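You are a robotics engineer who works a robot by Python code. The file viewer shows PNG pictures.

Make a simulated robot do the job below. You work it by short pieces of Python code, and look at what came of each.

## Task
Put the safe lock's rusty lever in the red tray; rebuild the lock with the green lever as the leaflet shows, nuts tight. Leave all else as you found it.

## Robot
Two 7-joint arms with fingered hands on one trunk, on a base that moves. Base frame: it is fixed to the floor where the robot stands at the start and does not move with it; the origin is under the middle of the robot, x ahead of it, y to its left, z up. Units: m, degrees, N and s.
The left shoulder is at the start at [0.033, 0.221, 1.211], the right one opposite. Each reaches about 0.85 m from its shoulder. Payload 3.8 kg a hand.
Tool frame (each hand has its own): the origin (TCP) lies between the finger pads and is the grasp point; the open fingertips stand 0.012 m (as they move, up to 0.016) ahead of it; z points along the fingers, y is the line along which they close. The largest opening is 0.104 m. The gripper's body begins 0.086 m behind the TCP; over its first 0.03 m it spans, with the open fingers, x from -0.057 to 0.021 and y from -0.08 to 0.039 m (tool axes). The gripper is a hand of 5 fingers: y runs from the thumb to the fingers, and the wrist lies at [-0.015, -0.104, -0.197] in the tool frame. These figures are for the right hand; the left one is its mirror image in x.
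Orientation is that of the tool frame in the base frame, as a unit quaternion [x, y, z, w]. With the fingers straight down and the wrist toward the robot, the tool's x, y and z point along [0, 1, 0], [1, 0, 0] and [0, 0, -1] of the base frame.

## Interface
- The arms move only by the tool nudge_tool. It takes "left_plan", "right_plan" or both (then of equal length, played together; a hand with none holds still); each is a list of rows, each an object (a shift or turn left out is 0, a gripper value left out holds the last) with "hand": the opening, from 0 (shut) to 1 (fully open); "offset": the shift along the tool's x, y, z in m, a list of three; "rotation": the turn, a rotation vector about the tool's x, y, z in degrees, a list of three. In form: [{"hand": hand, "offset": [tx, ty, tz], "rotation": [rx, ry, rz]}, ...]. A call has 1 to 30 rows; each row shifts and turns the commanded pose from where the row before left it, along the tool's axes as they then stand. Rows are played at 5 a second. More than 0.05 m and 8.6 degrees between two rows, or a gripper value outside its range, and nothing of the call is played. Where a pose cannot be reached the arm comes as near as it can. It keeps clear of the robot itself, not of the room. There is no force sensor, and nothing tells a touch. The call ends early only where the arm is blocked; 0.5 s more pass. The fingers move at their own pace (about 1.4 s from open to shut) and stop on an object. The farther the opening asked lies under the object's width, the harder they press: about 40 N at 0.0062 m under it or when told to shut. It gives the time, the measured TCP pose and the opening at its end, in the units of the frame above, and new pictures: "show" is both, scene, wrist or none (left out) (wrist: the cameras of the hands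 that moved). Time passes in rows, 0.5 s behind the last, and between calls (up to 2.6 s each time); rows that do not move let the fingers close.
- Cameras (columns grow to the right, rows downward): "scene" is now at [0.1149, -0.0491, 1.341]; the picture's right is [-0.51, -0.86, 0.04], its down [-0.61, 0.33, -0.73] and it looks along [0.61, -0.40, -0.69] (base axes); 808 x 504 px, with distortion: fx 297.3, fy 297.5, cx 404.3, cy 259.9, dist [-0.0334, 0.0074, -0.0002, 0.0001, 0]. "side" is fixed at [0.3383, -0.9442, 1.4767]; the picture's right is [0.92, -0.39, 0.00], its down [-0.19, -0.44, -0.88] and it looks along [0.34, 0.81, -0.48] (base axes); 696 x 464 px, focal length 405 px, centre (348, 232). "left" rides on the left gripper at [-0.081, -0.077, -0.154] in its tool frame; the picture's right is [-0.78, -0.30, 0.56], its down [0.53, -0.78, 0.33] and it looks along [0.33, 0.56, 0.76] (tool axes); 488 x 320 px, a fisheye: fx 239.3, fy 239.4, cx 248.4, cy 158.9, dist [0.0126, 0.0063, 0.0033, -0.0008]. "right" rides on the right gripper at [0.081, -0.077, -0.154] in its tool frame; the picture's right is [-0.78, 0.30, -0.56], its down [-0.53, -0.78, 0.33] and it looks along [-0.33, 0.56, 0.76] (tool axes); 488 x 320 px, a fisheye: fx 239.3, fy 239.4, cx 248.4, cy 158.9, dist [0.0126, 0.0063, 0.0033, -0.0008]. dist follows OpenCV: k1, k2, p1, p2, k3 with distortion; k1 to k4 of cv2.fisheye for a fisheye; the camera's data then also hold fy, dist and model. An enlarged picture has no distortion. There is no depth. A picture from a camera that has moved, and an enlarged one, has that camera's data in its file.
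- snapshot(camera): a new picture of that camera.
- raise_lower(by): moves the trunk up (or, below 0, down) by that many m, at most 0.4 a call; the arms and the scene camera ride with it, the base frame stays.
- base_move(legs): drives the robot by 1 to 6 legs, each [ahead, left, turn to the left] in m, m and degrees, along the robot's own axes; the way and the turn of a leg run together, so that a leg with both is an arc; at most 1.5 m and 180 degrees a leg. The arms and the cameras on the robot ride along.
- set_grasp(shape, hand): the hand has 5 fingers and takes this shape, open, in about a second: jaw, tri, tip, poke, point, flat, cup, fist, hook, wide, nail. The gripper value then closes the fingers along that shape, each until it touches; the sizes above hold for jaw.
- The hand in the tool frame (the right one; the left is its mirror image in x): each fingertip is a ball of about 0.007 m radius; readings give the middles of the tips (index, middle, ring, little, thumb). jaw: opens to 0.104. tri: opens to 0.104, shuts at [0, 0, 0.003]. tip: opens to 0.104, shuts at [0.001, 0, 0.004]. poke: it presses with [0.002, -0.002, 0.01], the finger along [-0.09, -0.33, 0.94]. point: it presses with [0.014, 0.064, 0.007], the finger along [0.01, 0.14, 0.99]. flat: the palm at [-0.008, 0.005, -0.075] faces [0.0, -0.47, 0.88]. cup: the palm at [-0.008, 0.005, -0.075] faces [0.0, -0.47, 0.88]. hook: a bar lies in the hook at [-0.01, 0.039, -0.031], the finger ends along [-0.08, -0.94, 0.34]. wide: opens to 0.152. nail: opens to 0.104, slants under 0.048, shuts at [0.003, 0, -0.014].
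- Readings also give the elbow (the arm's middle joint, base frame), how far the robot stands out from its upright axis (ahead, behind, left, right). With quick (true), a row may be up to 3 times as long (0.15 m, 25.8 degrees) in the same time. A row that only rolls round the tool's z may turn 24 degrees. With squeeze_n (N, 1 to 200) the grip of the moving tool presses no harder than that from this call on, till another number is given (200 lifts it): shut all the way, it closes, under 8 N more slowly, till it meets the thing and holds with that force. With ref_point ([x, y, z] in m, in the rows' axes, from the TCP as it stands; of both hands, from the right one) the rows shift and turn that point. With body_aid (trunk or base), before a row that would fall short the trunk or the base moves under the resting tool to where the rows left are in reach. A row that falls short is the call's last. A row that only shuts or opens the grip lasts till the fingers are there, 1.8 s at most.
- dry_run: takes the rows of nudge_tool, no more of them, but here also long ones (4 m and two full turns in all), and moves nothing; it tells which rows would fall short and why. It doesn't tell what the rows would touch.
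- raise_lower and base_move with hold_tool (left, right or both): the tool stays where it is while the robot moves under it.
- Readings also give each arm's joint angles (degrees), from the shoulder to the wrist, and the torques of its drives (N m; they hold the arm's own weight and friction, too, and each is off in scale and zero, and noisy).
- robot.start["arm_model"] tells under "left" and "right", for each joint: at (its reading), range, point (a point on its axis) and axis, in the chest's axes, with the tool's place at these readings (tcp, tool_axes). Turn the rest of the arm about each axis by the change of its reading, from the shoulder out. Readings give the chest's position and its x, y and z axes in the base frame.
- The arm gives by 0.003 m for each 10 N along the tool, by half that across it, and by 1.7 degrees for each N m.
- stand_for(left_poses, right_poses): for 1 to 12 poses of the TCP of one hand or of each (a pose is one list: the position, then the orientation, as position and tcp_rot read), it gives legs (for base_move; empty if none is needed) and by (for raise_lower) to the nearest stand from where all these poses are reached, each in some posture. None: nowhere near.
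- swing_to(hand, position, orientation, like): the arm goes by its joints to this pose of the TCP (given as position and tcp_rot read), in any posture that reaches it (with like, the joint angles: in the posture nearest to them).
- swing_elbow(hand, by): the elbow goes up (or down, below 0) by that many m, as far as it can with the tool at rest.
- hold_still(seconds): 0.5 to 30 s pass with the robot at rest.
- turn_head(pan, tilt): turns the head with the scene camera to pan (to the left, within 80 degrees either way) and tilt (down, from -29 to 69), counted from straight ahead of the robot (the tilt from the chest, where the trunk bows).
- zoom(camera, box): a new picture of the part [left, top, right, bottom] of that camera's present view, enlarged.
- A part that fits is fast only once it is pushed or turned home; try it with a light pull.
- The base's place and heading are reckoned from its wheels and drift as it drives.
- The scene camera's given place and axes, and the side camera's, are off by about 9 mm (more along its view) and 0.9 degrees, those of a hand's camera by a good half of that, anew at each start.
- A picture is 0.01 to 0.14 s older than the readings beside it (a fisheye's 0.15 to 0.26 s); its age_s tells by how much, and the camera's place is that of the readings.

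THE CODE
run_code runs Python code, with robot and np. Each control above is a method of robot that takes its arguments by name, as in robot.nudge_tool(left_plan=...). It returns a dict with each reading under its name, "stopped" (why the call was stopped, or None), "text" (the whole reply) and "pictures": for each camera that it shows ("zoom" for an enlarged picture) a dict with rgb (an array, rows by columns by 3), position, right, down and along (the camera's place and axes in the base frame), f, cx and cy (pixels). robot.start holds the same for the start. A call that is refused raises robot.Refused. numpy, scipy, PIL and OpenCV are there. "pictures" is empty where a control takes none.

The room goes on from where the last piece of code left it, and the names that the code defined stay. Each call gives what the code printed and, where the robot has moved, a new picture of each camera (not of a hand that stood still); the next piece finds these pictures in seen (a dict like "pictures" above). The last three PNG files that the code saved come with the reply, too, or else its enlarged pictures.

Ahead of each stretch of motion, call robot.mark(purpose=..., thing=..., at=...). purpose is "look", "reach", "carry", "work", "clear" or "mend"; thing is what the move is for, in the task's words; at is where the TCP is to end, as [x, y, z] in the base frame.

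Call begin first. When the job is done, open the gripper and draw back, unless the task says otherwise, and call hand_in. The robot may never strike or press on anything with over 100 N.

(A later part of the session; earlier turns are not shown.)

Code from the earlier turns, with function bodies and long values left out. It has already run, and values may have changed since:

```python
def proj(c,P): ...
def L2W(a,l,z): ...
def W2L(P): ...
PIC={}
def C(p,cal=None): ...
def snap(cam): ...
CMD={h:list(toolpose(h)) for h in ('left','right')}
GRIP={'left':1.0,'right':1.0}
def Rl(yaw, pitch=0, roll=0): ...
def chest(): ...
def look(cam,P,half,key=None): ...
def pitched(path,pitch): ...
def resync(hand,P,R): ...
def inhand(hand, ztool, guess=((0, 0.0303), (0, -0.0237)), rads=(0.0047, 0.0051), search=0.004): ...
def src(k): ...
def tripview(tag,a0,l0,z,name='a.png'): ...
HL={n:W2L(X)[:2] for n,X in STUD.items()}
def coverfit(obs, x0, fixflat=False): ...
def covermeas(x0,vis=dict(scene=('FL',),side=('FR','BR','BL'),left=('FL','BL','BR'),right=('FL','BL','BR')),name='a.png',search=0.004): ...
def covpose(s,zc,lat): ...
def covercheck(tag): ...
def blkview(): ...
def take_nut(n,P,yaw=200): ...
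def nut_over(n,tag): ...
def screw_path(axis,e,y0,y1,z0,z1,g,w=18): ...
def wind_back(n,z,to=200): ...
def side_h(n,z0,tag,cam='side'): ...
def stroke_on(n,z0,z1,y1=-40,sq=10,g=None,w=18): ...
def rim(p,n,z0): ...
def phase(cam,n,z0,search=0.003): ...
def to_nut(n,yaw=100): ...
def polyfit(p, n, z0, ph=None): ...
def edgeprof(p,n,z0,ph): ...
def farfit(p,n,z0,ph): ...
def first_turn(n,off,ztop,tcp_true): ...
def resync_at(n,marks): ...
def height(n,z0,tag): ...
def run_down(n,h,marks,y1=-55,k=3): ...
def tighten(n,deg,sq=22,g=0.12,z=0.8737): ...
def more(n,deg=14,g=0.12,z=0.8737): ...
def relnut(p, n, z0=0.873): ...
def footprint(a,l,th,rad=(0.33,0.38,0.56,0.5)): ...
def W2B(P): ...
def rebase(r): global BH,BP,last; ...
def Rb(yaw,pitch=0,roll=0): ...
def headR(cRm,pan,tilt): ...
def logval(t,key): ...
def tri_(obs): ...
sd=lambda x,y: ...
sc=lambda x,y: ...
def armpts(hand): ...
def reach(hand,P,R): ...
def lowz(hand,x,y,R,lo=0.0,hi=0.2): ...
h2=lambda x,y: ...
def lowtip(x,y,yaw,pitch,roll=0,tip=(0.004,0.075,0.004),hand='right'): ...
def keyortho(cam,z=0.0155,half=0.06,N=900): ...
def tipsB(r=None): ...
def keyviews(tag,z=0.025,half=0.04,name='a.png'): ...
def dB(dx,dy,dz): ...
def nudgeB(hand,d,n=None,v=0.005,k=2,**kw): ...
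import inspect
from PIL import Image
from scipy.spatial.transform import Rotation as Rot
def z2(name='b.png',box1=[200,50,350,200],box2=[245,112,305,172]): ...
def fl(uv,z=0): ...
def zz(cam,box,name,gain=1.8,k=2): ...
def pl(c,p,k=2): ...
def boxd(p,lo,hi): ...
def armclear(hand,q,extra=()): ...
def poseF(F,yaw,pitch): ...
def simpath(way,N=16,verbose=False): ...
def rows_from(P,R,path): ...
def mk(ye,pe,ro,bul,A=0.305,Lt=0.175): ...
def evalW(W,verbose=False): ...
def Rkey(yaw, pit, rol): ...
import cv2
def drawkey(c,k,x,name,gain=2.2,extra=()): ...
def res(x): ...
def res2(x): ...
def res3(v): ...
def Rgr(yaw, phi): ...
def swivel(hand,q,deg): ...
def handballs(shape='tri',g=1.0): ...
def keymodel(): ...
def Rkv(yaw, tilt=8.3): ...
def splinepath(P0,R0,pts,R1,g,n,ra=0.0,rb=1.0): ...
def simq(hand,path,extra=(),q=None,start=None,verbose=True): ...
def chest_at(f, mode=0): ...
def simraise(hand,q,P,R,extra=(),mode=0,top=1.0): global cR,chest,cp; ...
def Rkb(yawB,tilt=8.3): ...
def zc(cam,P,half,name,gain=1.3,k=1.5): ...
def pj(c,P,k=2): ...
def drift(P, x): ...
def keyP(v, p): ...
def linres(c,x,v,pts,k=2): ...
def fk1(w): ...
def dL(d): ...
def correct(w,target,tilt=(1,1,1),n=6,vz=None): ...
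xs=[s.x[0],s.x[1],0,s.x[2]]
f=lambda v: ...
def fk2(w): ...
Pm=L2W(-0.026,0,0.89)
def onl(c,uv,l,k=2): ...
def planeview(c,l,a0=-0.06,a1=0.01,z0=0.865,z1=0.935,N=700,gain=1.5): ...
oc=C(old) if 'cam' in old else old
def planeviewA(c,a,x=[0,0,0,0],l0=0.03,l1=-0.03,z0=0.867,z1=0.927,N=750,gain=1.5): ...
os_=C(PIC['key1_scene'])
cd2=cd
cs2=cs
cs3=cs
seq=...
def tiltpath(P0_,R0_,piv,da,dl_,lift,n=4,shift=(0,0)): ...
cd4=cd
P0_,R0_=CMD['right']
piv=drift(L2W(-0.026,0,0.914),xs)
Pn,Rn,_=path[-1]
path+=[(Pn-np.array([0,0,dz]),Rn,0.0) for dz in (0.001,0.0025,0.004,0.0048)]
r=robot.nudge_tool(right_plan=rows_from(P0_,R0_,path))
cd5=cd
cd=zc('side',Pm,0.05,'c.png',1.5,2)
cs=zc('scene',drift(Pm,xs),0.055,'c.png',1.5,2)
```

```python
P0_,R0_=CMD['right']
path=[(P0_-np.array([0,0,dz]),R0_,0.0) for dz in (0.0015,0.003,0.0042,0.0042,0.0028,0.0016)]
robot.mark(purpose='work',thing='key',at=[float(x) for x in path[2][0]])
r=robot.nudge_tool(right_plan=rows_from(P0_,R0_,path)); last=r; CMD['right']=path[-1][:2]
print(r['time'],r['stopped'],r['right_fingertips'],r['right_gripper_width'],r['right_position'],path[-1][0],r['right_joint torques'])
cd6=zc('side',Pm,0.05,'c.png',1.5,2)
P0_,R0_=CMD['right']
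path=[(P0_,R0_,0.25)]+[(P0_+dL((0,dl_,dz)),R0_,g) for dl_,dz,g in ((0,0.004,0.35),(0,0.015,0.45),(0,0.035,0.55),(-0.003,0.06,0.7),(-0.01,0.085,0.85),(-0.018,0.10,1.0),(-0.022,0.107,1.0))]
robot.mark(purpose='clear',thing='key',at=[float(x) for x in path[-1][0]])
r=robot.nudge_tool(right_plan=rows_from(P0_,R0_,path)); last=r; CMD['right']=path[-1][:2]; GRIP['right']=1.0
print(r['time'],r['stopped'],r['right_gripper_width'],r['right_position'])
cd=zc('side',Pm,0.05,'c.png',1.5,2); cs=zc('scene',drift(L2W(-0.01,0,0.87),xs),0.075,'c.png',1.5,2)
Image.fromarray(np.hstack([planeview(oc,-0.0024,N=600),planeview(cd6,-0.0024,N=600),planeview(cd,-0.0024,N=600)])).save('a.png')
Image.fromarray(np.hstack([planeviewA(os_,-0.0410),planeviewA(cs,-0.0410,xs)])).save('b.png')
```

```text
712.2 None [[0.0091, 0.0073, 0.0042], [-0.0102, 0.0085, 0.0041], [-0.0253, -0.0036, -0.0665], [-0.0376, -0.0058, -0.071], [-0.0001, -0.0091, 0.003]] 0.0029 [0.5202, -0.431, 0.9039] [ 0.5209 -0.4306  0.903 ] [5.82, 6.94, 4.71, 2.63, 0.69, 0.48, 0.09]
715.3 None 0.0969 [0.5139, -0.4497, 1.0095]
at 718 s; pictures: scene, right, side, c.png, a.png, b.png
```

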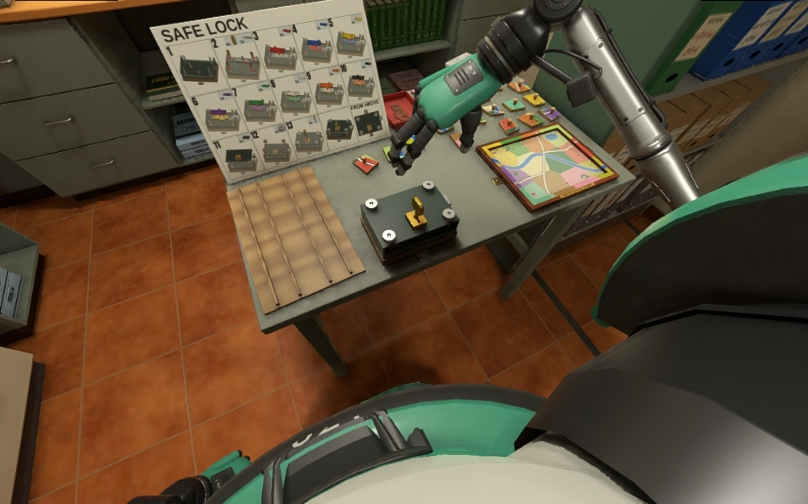

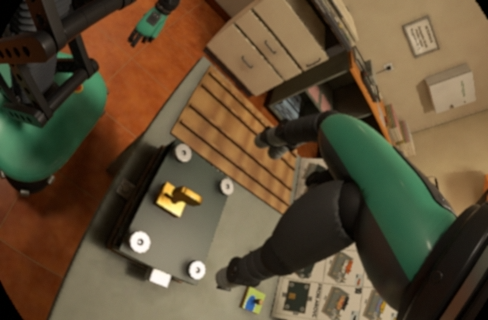

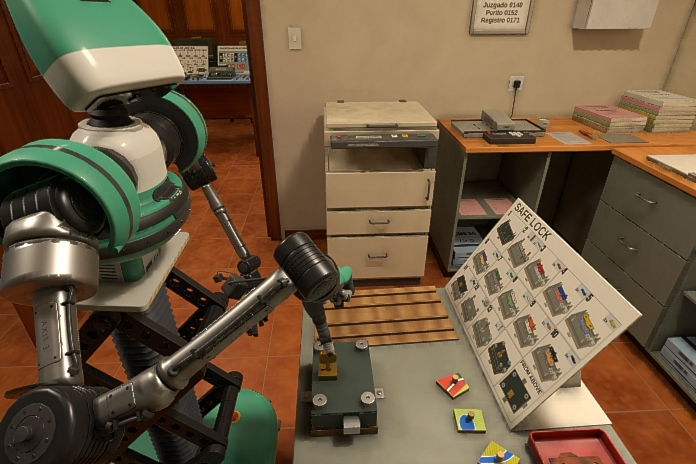

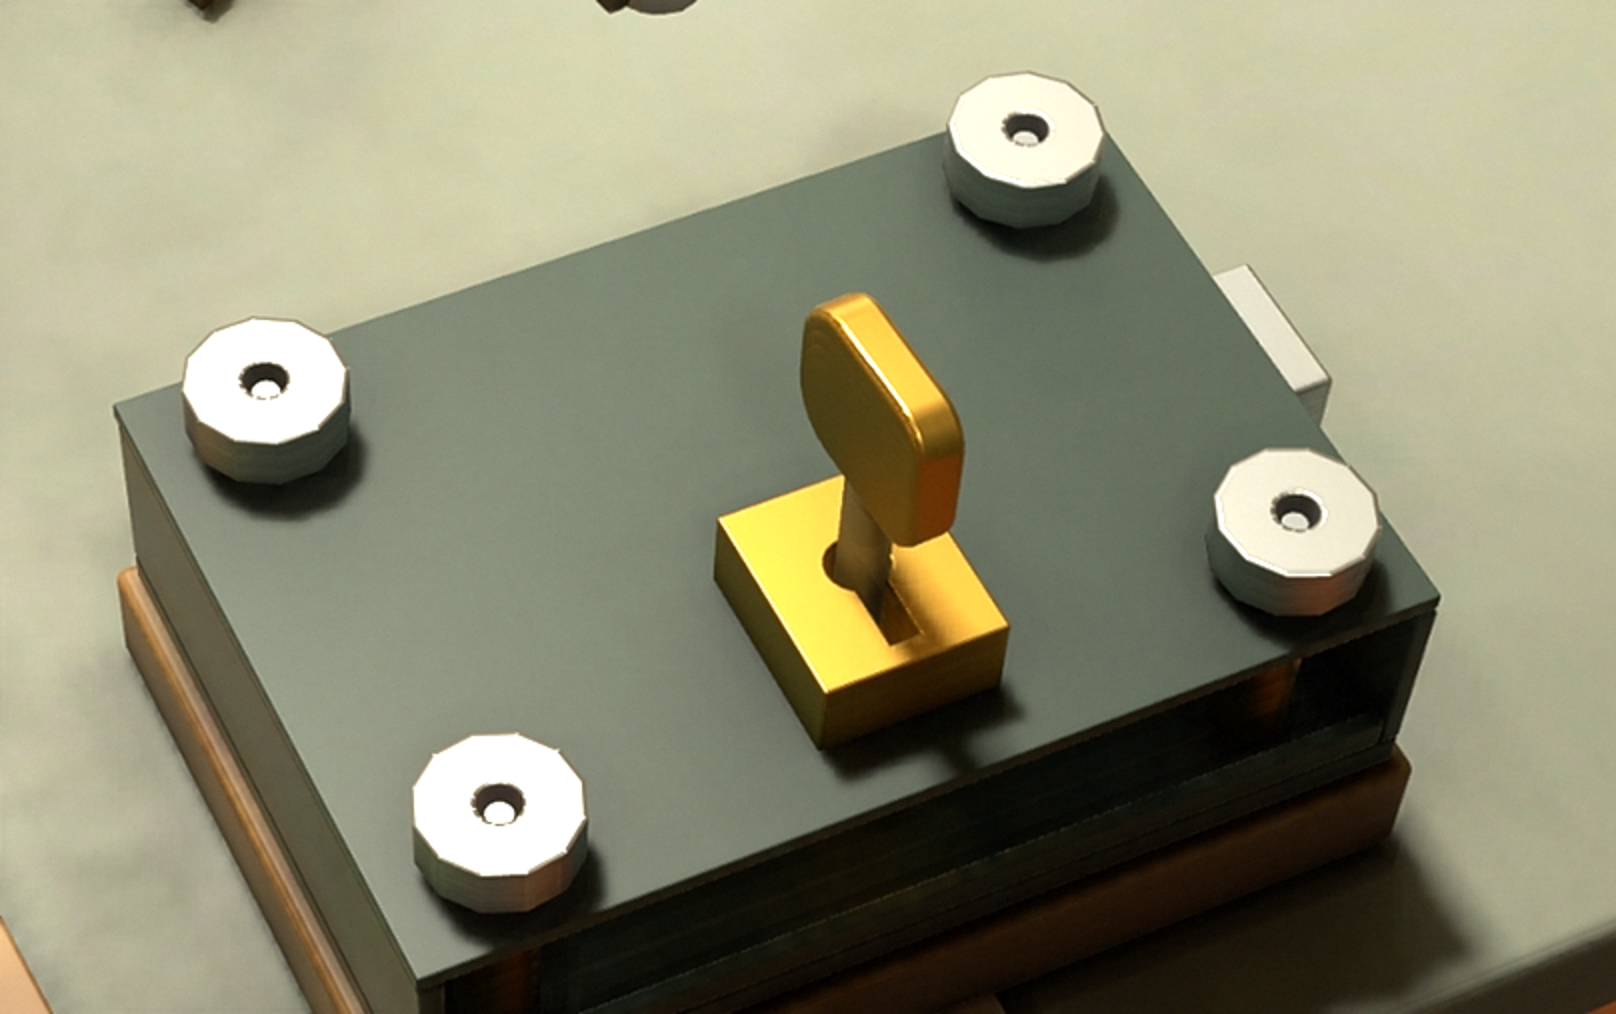

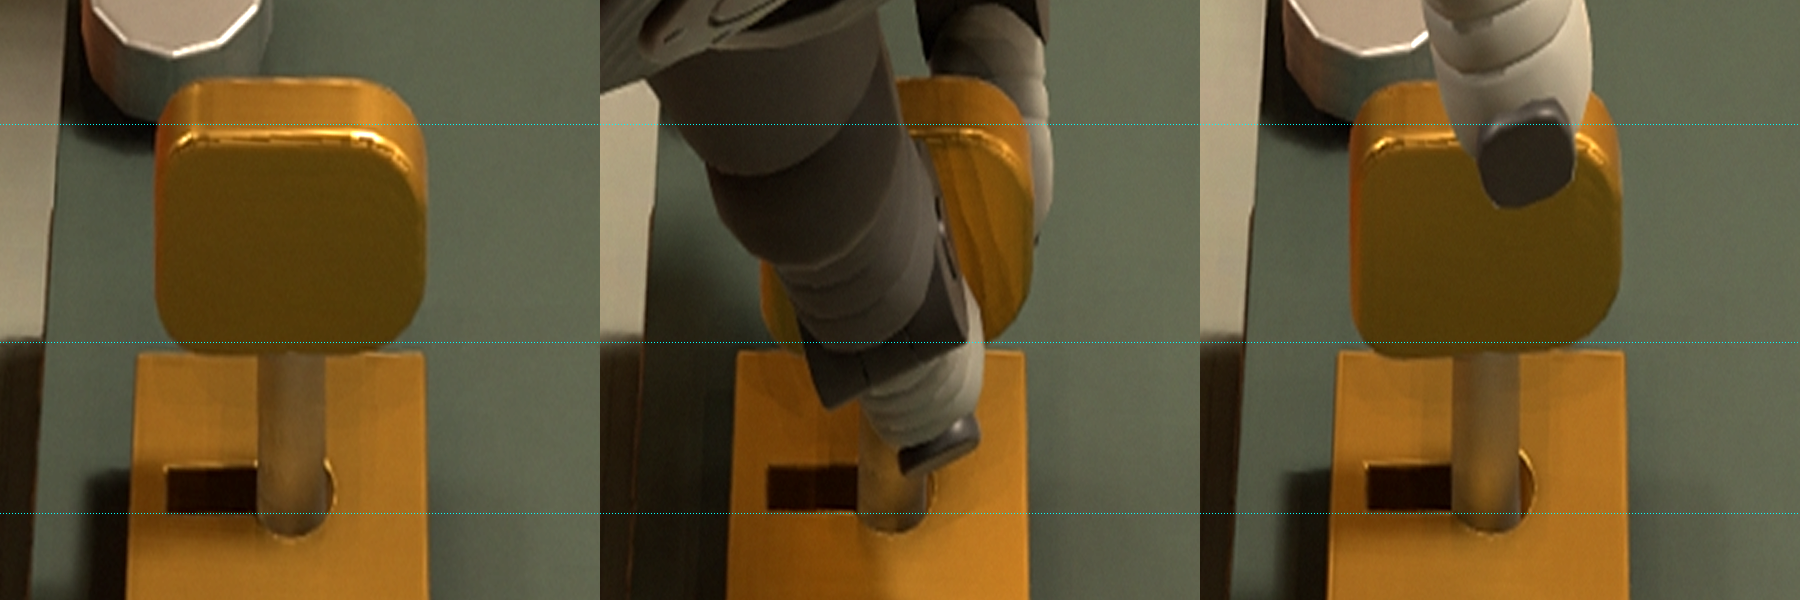

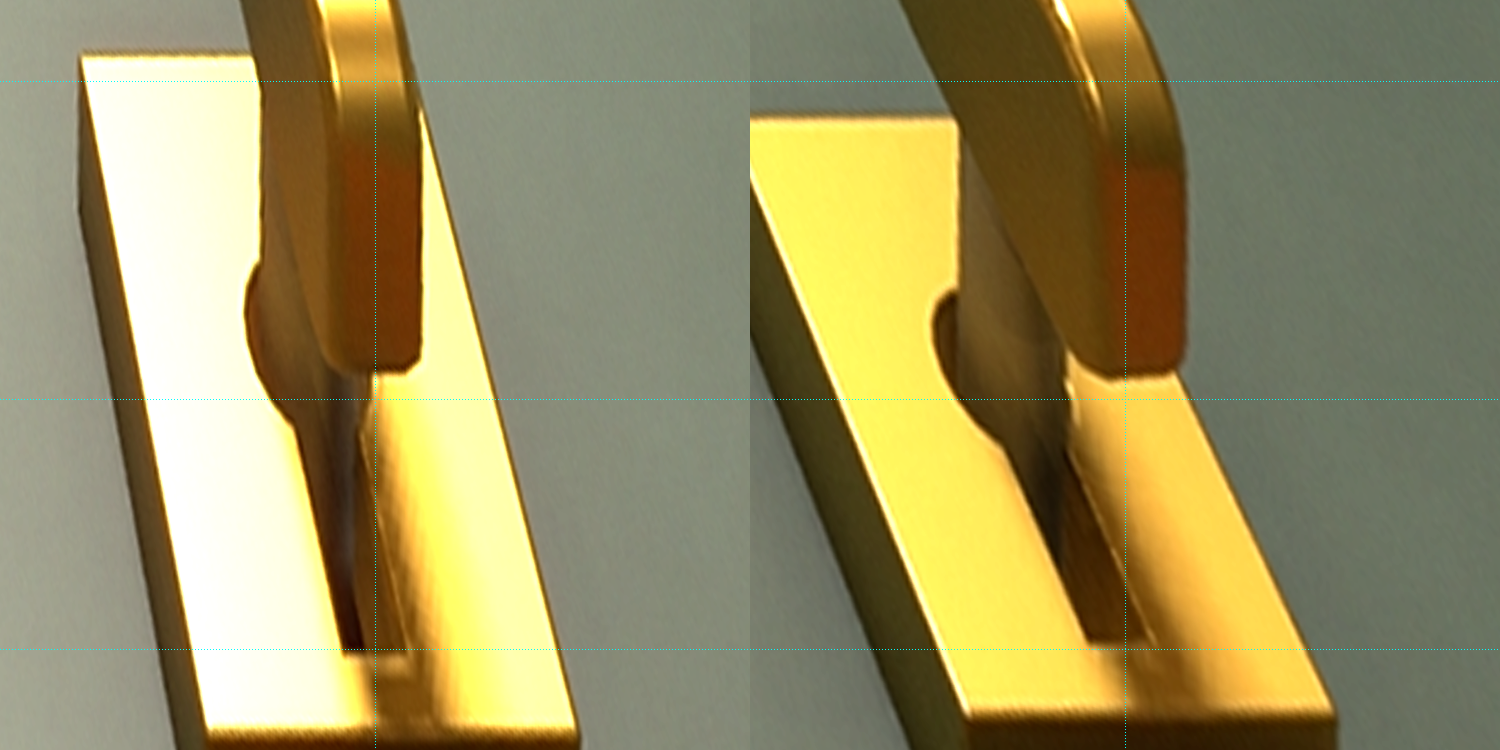

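```python
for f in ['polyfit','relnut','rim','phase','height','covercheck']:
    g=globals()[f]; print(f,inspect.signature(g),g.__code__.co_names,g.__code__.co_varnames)
print([k for k in PIC if k.endswith('_BL')][-12:])
print([k for k in PIC][-40:])
```

```text
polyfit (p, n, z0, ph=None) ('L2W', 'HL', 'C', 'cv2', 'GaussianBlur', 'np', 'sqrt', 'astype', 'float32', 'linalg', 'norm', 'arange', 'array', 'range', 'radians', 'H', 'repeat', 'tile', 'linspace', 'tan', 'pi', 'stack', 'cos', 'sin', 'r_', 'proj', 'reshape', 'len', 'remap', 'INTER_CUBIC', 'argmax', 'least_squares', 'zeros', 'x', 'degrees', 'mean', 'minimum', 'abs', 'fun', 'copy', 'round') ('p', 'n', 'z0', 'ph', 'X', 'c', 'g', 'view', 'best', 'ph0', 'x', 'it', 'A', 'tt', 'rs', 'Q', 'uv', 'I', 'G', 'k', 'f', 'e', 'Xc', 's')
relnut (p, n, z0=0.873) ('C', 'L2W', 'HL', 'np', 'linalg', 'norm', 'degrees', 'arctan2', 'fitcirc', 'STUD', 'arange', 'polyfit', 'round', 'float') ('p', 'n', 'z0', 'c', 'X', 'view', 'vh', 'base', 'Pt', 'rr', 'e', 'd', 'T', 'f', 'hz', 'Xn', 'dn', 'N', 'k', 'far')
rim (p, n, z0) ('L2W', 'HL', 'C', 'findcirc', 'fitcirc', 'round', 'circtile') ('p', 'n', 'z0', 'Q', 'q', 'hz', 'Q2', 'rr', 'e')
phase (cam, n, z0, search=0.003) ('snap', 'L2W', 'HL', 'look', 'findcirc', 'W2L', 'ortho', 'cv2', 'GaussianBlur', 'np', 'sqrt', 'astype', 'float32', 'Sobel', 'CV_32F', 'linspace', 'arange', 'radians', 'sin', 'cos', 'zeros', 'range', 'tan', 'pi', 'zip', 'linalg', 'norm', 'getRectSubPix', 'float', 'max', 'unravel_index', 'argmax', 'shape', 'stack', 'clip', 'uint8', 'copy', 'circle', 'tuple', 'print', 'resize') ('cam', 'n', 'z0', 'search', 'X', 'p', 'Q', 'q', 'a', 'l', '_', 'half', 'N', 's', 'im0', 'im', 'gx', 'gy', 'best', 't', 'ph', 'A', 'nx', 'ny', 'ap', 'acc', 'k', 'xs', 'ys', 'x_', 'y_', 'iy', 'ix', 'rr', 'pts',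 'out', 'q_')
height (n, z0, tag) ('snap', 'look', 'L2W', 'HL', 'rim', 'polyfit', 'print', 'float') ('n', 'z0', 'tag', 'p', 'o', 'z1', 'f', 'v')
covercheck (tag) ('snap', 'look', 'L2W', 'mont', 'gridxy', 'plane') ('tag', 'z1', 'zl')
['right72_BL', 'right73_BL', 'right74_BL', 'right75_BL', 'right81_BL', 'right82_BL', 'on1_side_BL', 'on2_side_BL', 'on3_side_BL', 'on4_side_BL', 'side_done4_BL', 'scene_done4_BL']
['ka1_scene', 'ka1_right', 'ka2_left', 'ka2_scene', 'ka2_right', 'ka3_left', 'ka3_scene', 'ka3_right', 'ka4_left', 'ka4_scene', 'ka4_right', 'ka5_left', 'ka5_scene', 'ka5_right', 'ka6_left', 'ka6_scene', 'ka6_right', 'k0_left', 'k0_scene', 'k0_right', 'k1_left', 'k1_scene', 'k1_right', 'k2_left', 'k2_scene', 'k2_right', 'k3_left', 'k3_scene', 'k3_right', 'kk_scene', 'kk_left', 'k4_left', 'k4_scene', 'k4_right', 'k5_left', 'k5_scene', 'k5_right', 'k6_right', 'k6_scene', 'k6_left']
at 718 s; pictures: none, as the robot has not moved
```

```python
snap('side'); snap('scene'); rows_=[]
for n in ['FL','BL','BR','FR']:
    X=L2W(*HL[n],0.873)
    p=look('side',X,0.02,'side_end_'+n); p=PIC['side_end_'+n]
    out=[]
    for key in ['side1_'+n,'side_done4_'+n,'side_end_'+n]:
        if key in PIC:
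            try: out.append((key,polyfit(PIC[key],n,0.873)))
            except Exception as e: out.append((key,'ERR '+str(e)))
    for o in out: print(o)
    rows_.append(np.hstack([planeview(C(PIC[k]),HL[n][1],a0=HL[n][0]-0.017,a1=HL[n][0]+0.017,z0=0.851,z1=0.885,N=330) for k in ['side1_'+n,'side_done4_'+n,'side_end_'+n]]))
Image.fromarray(np.vstack([np.hstack(rows_[:2]),np.hstack(rows_[2:])])).save('a.png')
```

```text
('side1_FL', (np.float64(873.03), np.float64(29.5), np.float64(12.07), np.float64(0.086)))
('side_done4_FL', (np.float64(872.73), np.float64(22.3), np.float64(11.9), np.float64(0.112)))
('side_end_FL', (np.float64(872.78), np.float64(23.2), np.float64(11.82), np.float64(0.17)))
Traceback (most recent call last):
  File "code236", line 11, in <module>
    rows_.append(np.hstack([planeview(C(PIC[k]),HL[n][1],a0=HL[n][0]-0.017,a1=HL[n][0]+0.017,z0=0.851,z1=0.885,N=330) for k in ['side1_'+n,'side_done4_'+n,'side_end_'+n]]))
                            ~~~~~~~~~^^^^^^^^^^^^^^^^^^^^^^^^^^^^^^^^^^^^^^^^^^^^^^^^^^^^^^^^^^^^^^^^^^^^^^^^^^^^^^^^
  File "code223", line 7, in planeview
    y=int(round((z1-z)/(z1-z0)*(N-1))); im[y,::3]=(0,255,255)
                                        ~~^^^^^^^
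IndexError: index -344 is out of bounds for axis 0 with size 330
at 721 s; pictures: 2791_zoom.png
```

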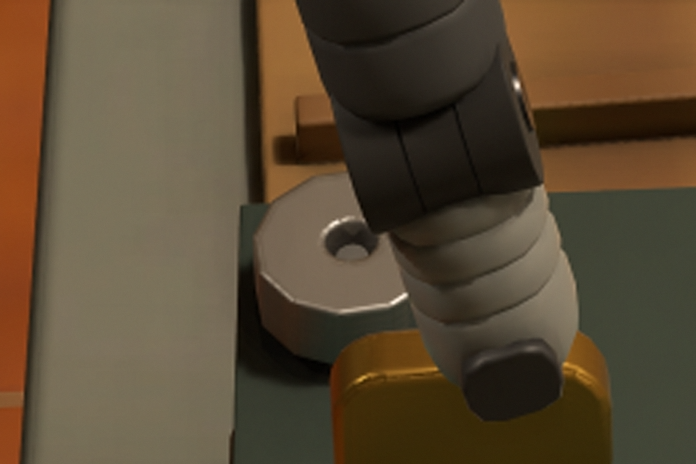

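```python
def pv2(c,n,N=330,gain=1.5):
    A,Z=np.meshgrid(np.linspace(HL[n][0]-0.017,HL[n][0]+0.017,N),np.linspace(0.887,0.850,N))
    Pw=L2W(0,HL[n][1],0)+A[...,None]*dL((1,0,0))+Z[...,None]*np.array([0,0,1.])
    uv=np.array(proj(c,Pw.reshape(-1,3))).reshape(N,N,2).astype(np.float32)
    im=np.clip(cv2.remap(c['rgb'],uv[...,0],uv[...,1],cv2.INTER_CUBIC)*gain,0,255).astype(np.uint8); im[int((0.887-0.873)/0.037*(N-1)),::3]=(0,255,255); return im
rows_=[]
for n in ['FL','BL','BR','FR']:
    look('side',L2W(*HL[n],0.873),0.02,'side_end_'+n)
    for key in ['side1_'+n,'side_done4_'+n,'side_end_'+n]:
        print(key,[float(x) for x in polyfit(PIC[key],n,0.873)])
    rows_.append(np.hstack([pv2(C(PIC[k]),n) for k in ['side1_'+n,'side_done4_'+n,'side_end_'+n]]))
Image.fromarray(np.vstack([np.hstack(rows_[:2]),np.hstack(rows_[2:])])).save('a.png')
cs7=zc('scene',drift(L2W(-0.01,0,0.87),xs),0.075,'c.png',1.5,2); cd7=zc('side',Pm,0.05,'c.png',1.5,2)
Image.fromarray(np.hstack([planeviewA(cs,-0.0410,xs,N=500),planeviewA(cs7,-0.0410,xs,N=500),planeview(cd,-0.0024,N=500),planeview(cd7,-0.0024,N=500)])).save('b.png')
```

```text
side1_FL [873.03, 29.5, 12.07, 0.086]
side_done4_FL [872.73, 22.3, 11.9, 0.112]
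side_end_FL [872.78, 22.1, 11.81, 0.177]
side1_BL [872.93, 29.9, 12.03, 0.091]
side_done4_BL [872.79, 15.0, 11.95, 0.11]
side_end_BL [872.86, 15.6, 11.93, 0.116]
side1_BR [872.89, 0.5, 11.83, 0.097]
side_done4_BR [872.83, 0.2, 11.79, 0.099]
side_end_BR [872.92, 0.3, 11.77, 0.108]
side1_FR [872.94, 0.5, 11.85, 0.077]
side_done4_FR [873.43, 9.2, 11.91, 0.216]
side_end_FR [872.98, 22.6, 11.85, 0.093]
at 729 s; pictures: a.png, c.png, b.png
```

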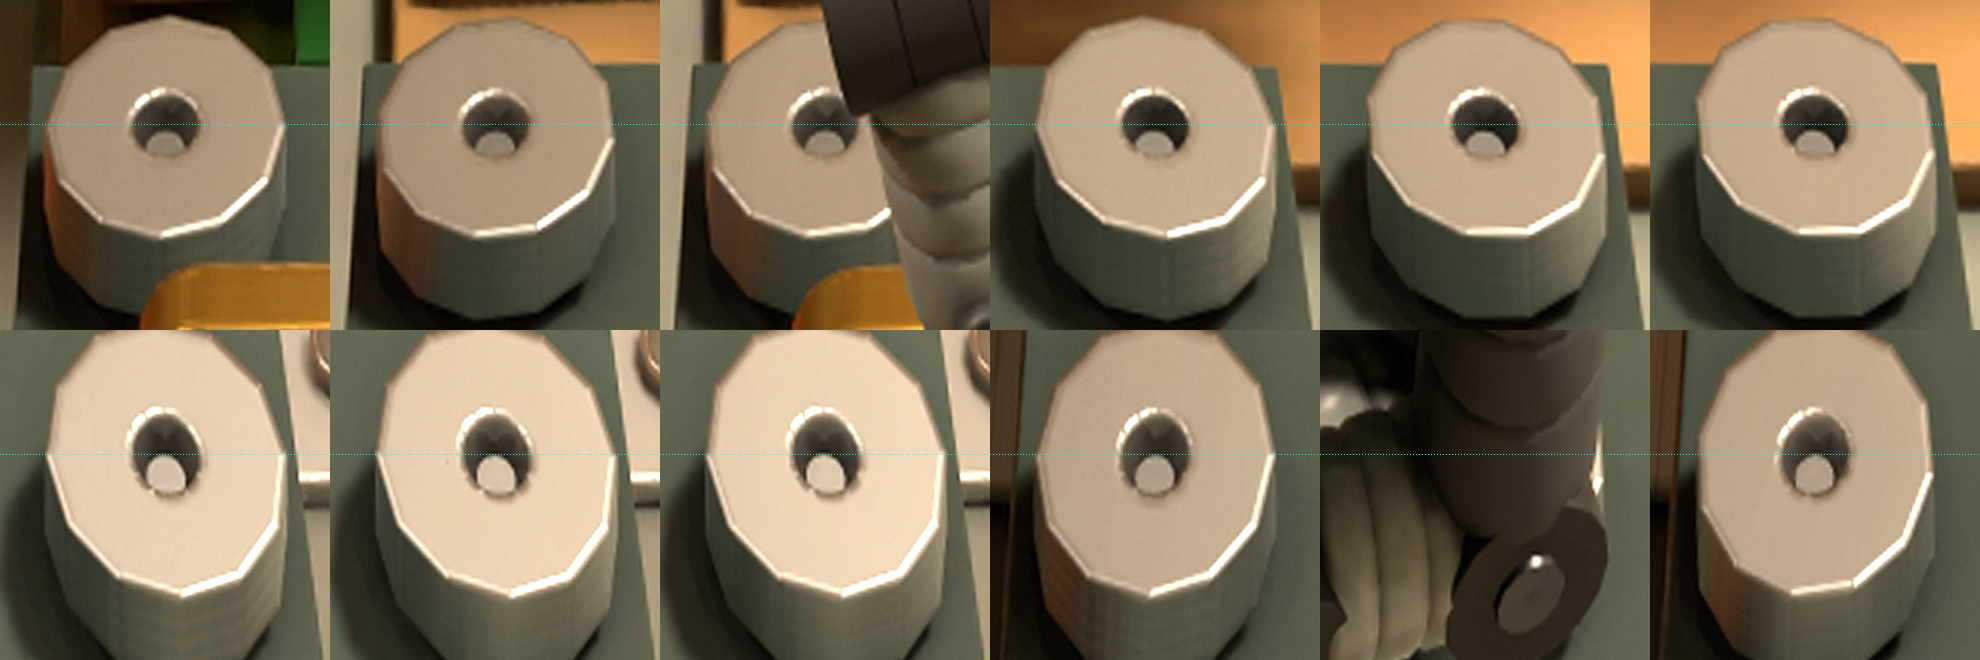

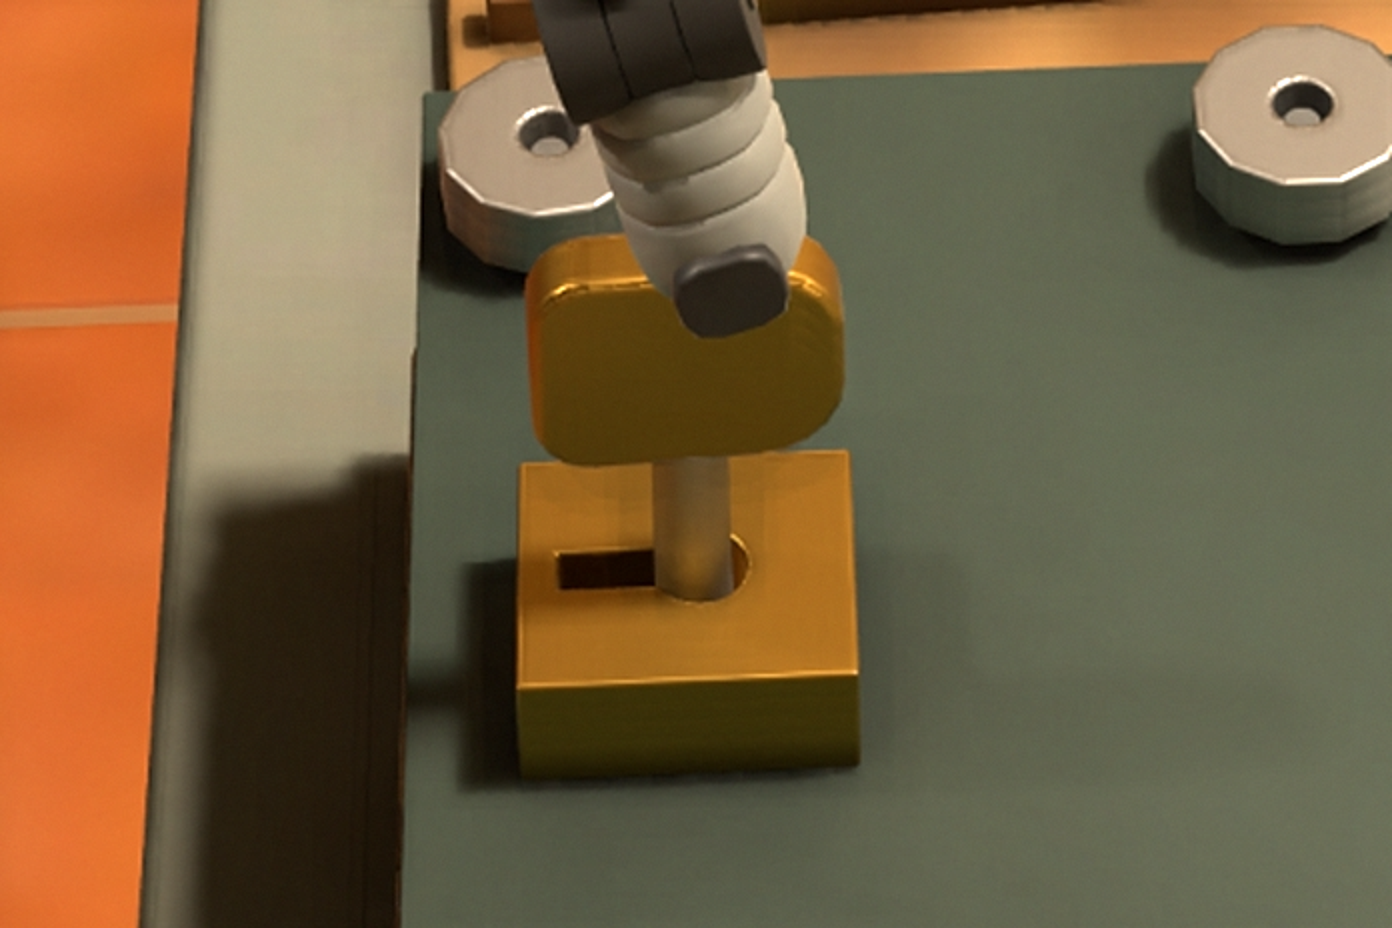

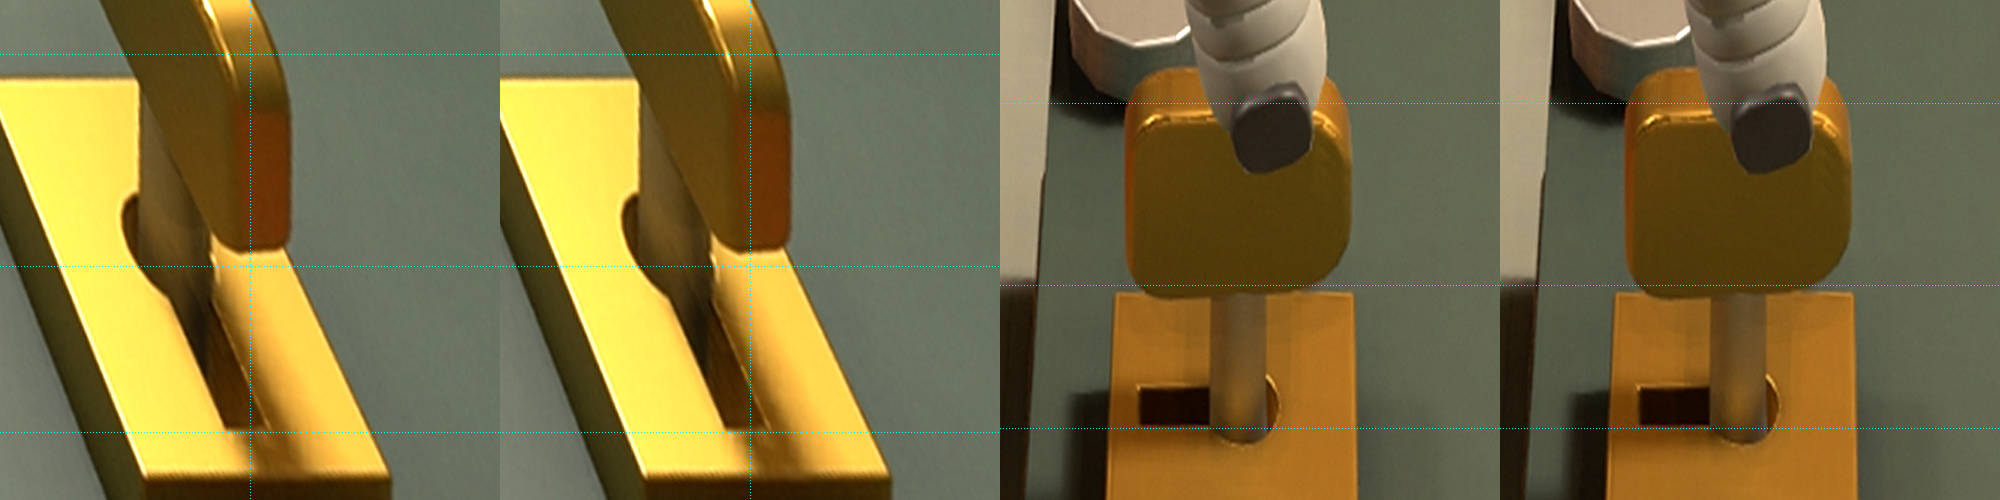

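```python
P0_,R0_=CMD['right']; cp,cR=chest()
pe=splinepath(P0_,R0_,[P0_+dL((-0.10,-0.09,0.015))],Rl(60),1.0,7)
q,wst=simq('right',pe,handballs(),verbose=False); print(np.round(q),wst)
rr_=rows_from(P0_,R0_,pe); rl_=[{'hand':float(g)} for g in np.linspace(0.58,1,len(rr_))]
d=robot.dry_run(right_plan=rr_); print(d['text'][:80])
if d['text'].startswith('every row') and wst[0]>0.08:
    robot.mark(purpose='clear',thing='safe lock',at=[float(x) for x in pe[-1][0]])
    r=robot.nudge_tool(right_plan=rr_,left_plan=rl_); last=r; CMD['right']=pe[-1][:2]
    print(r['time'],r['stopped'],r['right_gripper_width'],r['left_gripper_width'],np.round(W2L(np.array(r['right_position'])),3))
sd=robot.snapshot(camera='side')['pictures']['side']['rgb']; s0=robot.start['pictures']['side']['rgb']
dif=np.clip(np.abs(cv2.GaussianBlur(sd,(3,3),0).astype(int)-cv2.GaussianBlur(s0,(3,3),0).astype(int))*3,0,255).astype(np.uint8)
Image.fromarray(np.vstack([np.hstack([s0,sd]),np.hstack([dif,np.zeros_like(dif)])])).save('a.png')
zz('scene',[350,50,640,230],'b.png',1.1,2); zz('side',[290,320,696,464],'c.png',1.1,2);
```

```text
[-10.  50.  39. 129.  94. -99. -38.] (np.float64(0.1821518159162906), 'thumb', 'top')
every row is in reach
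right fingertips at the last pose, as now bent (base frame
733.5 None 0.0969 0.0959 [-0.118 -0.108  1.024]
at 737 s; pictures: scene, right, left, side, a.png, b.png, c.png
```

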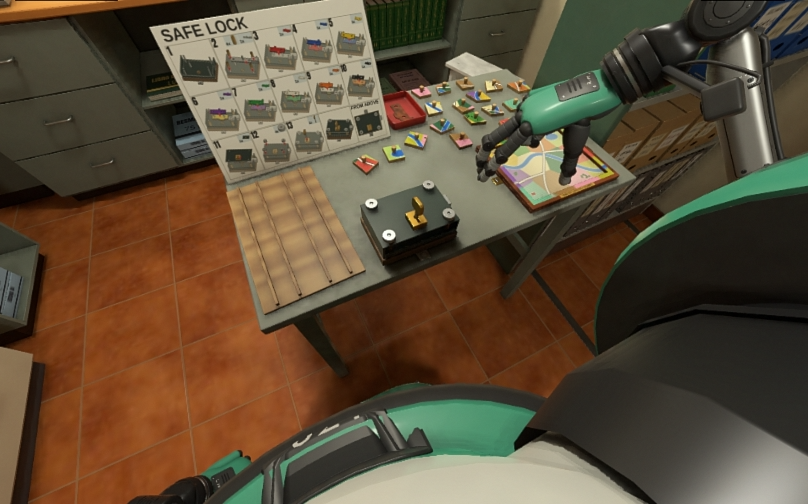

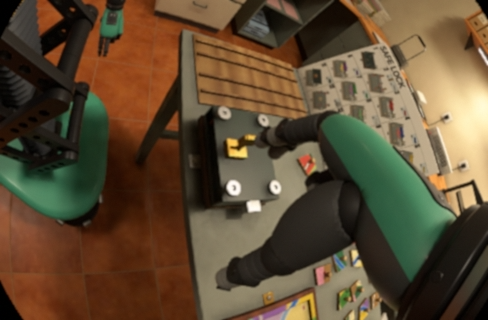

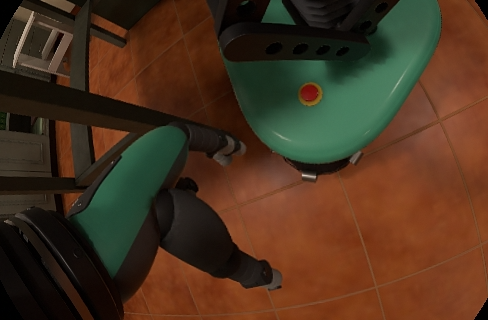

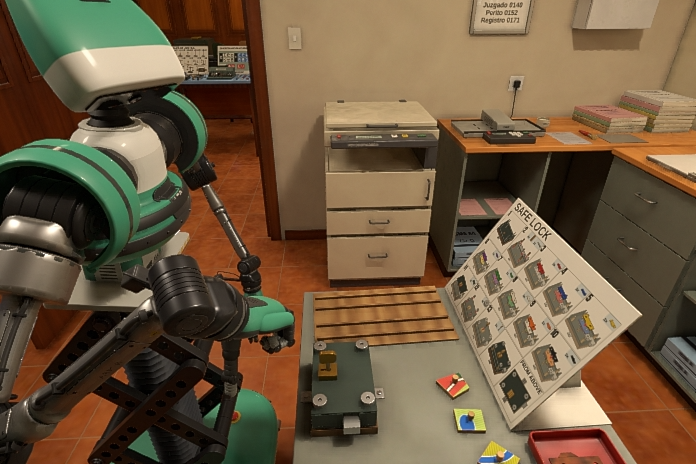

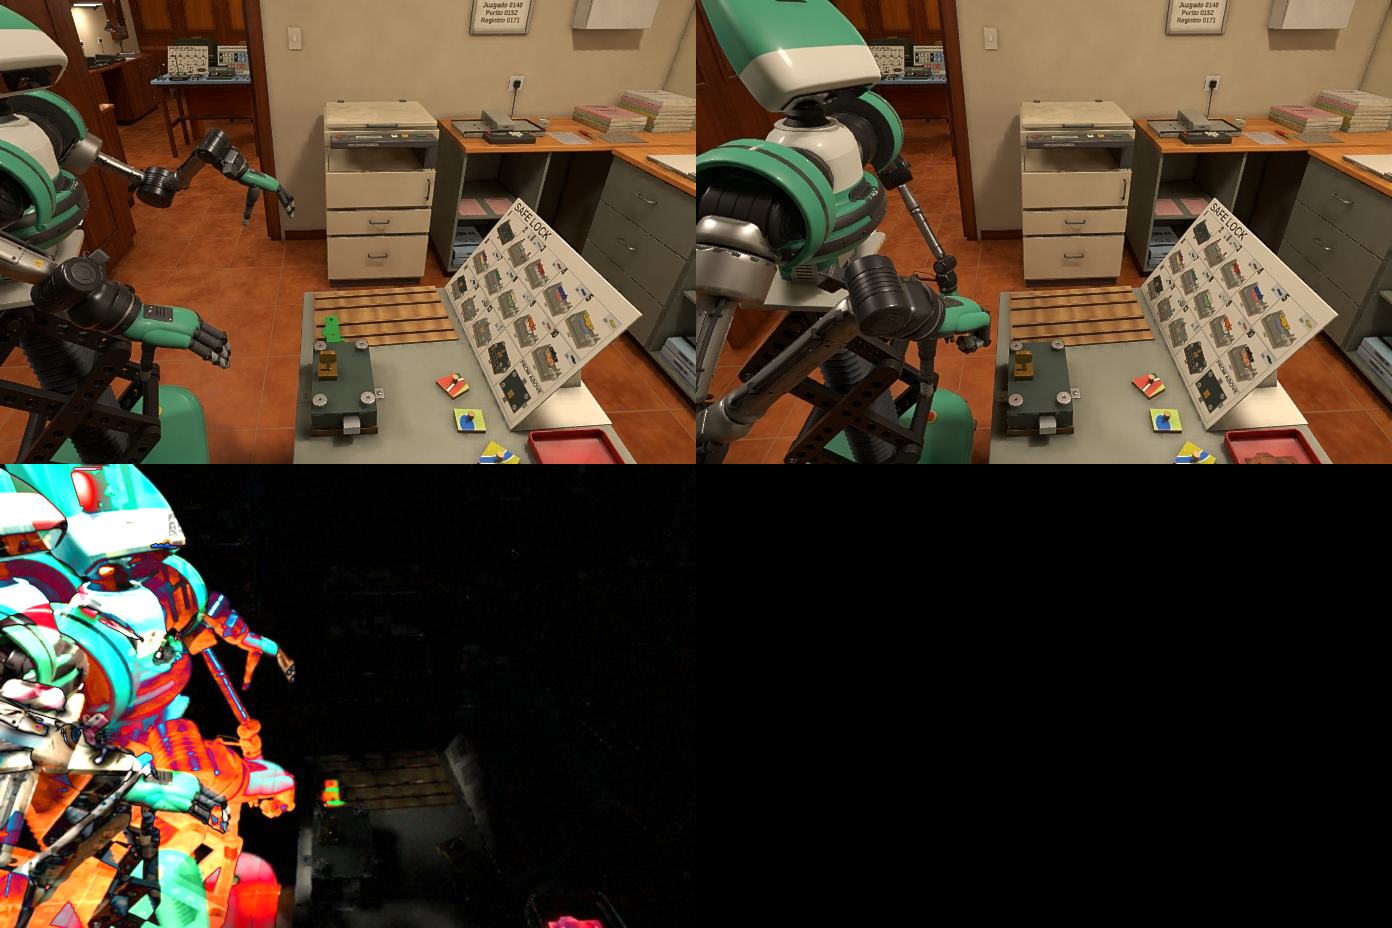

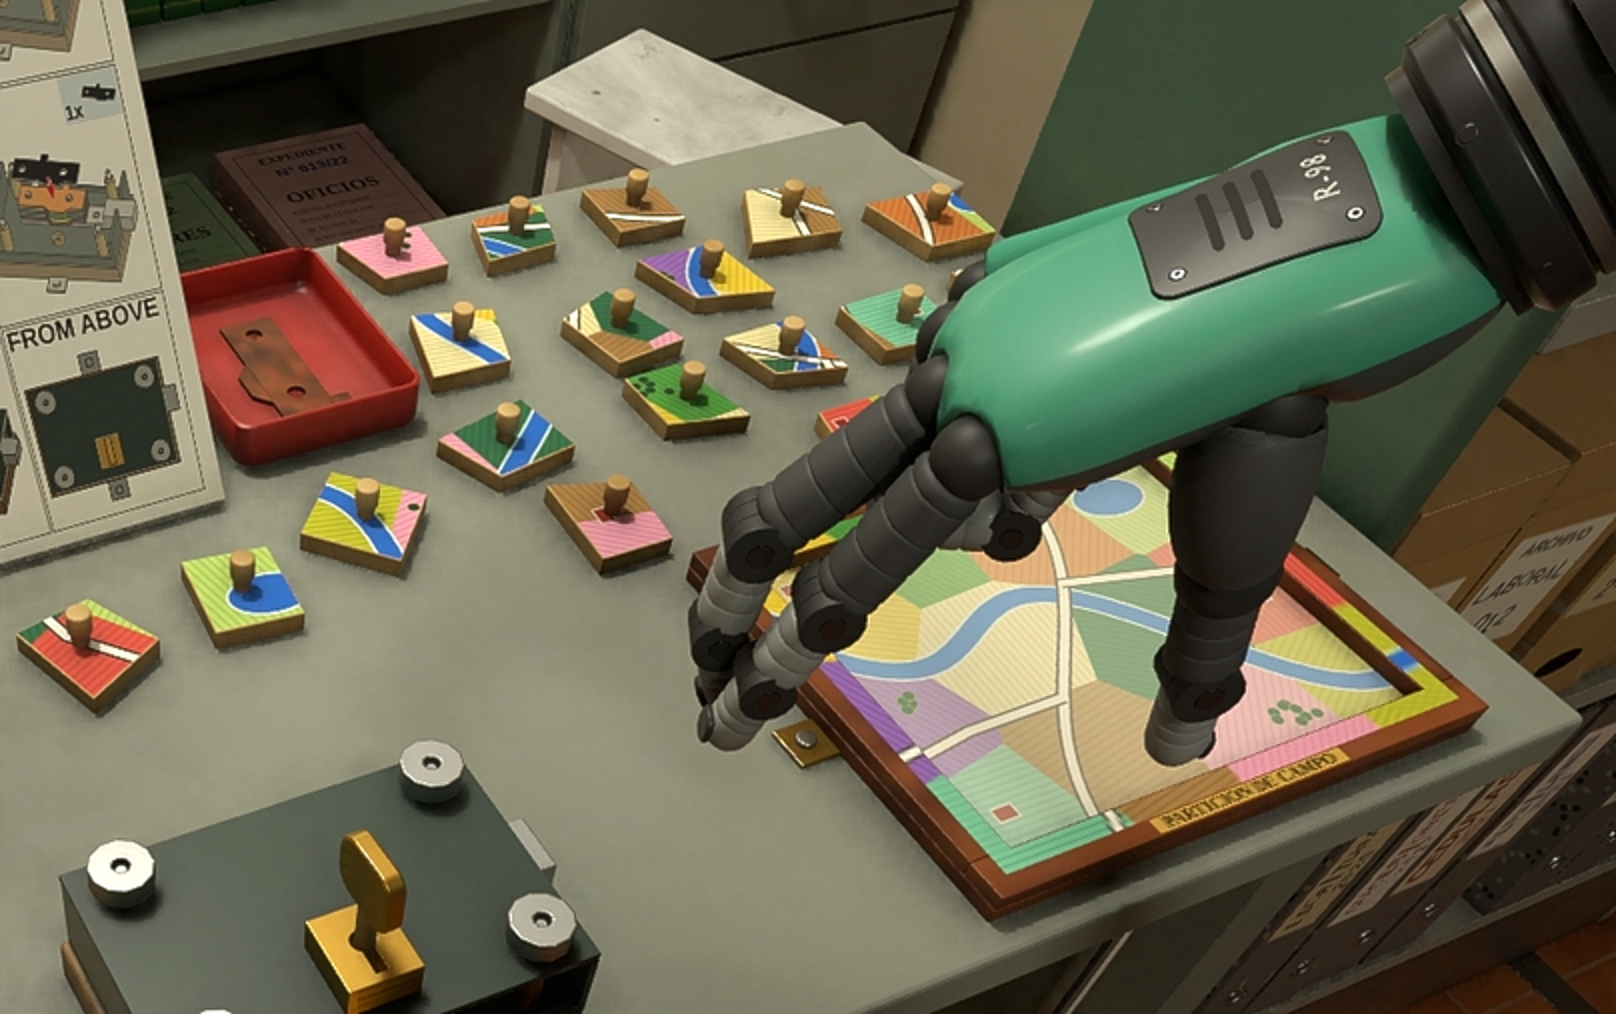

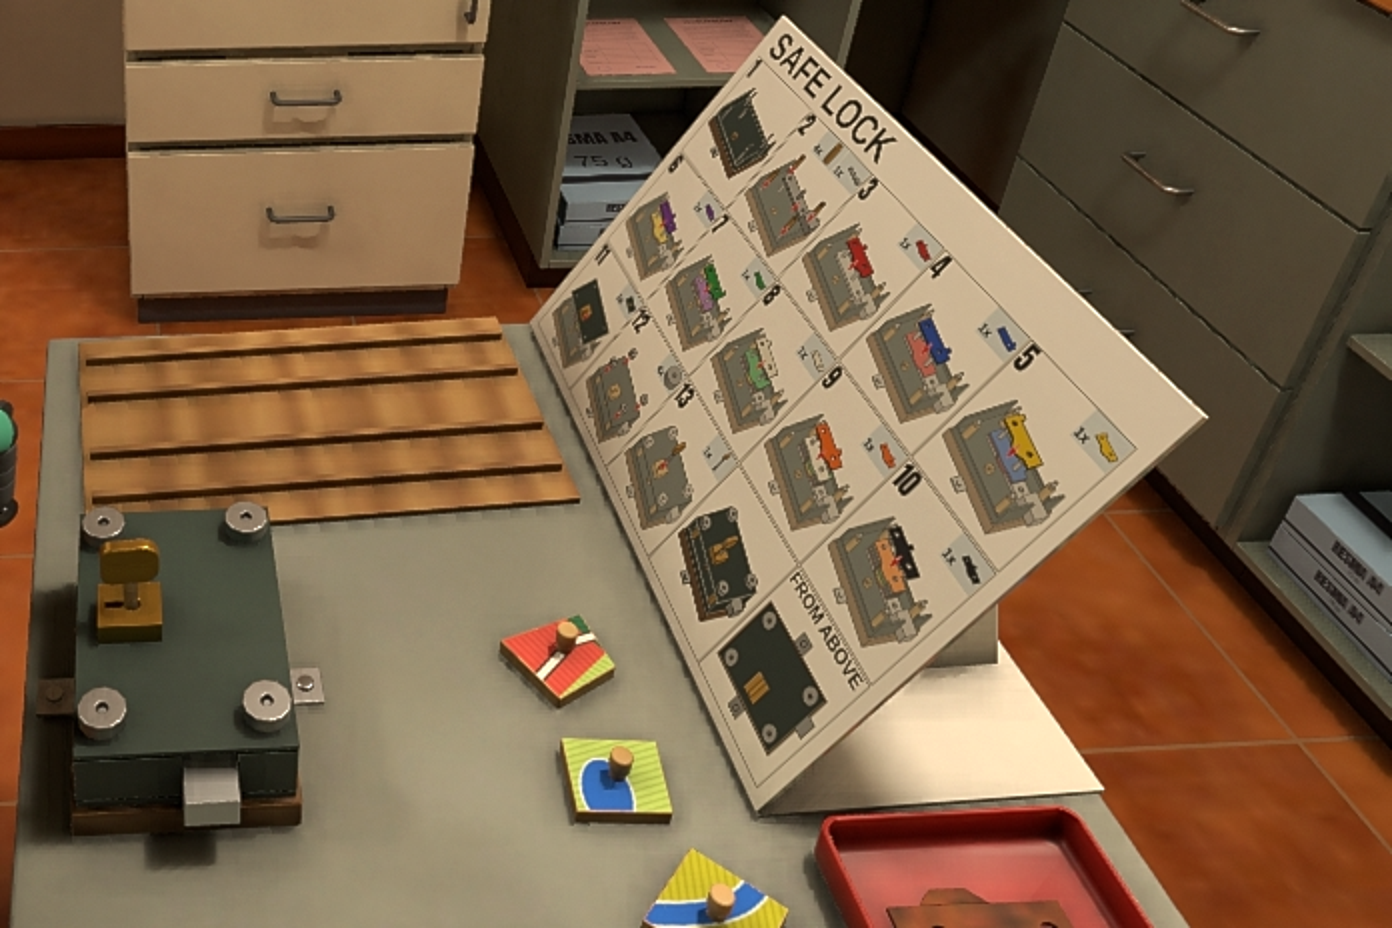

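Request:
hand_in()

```text
Handed in.
```

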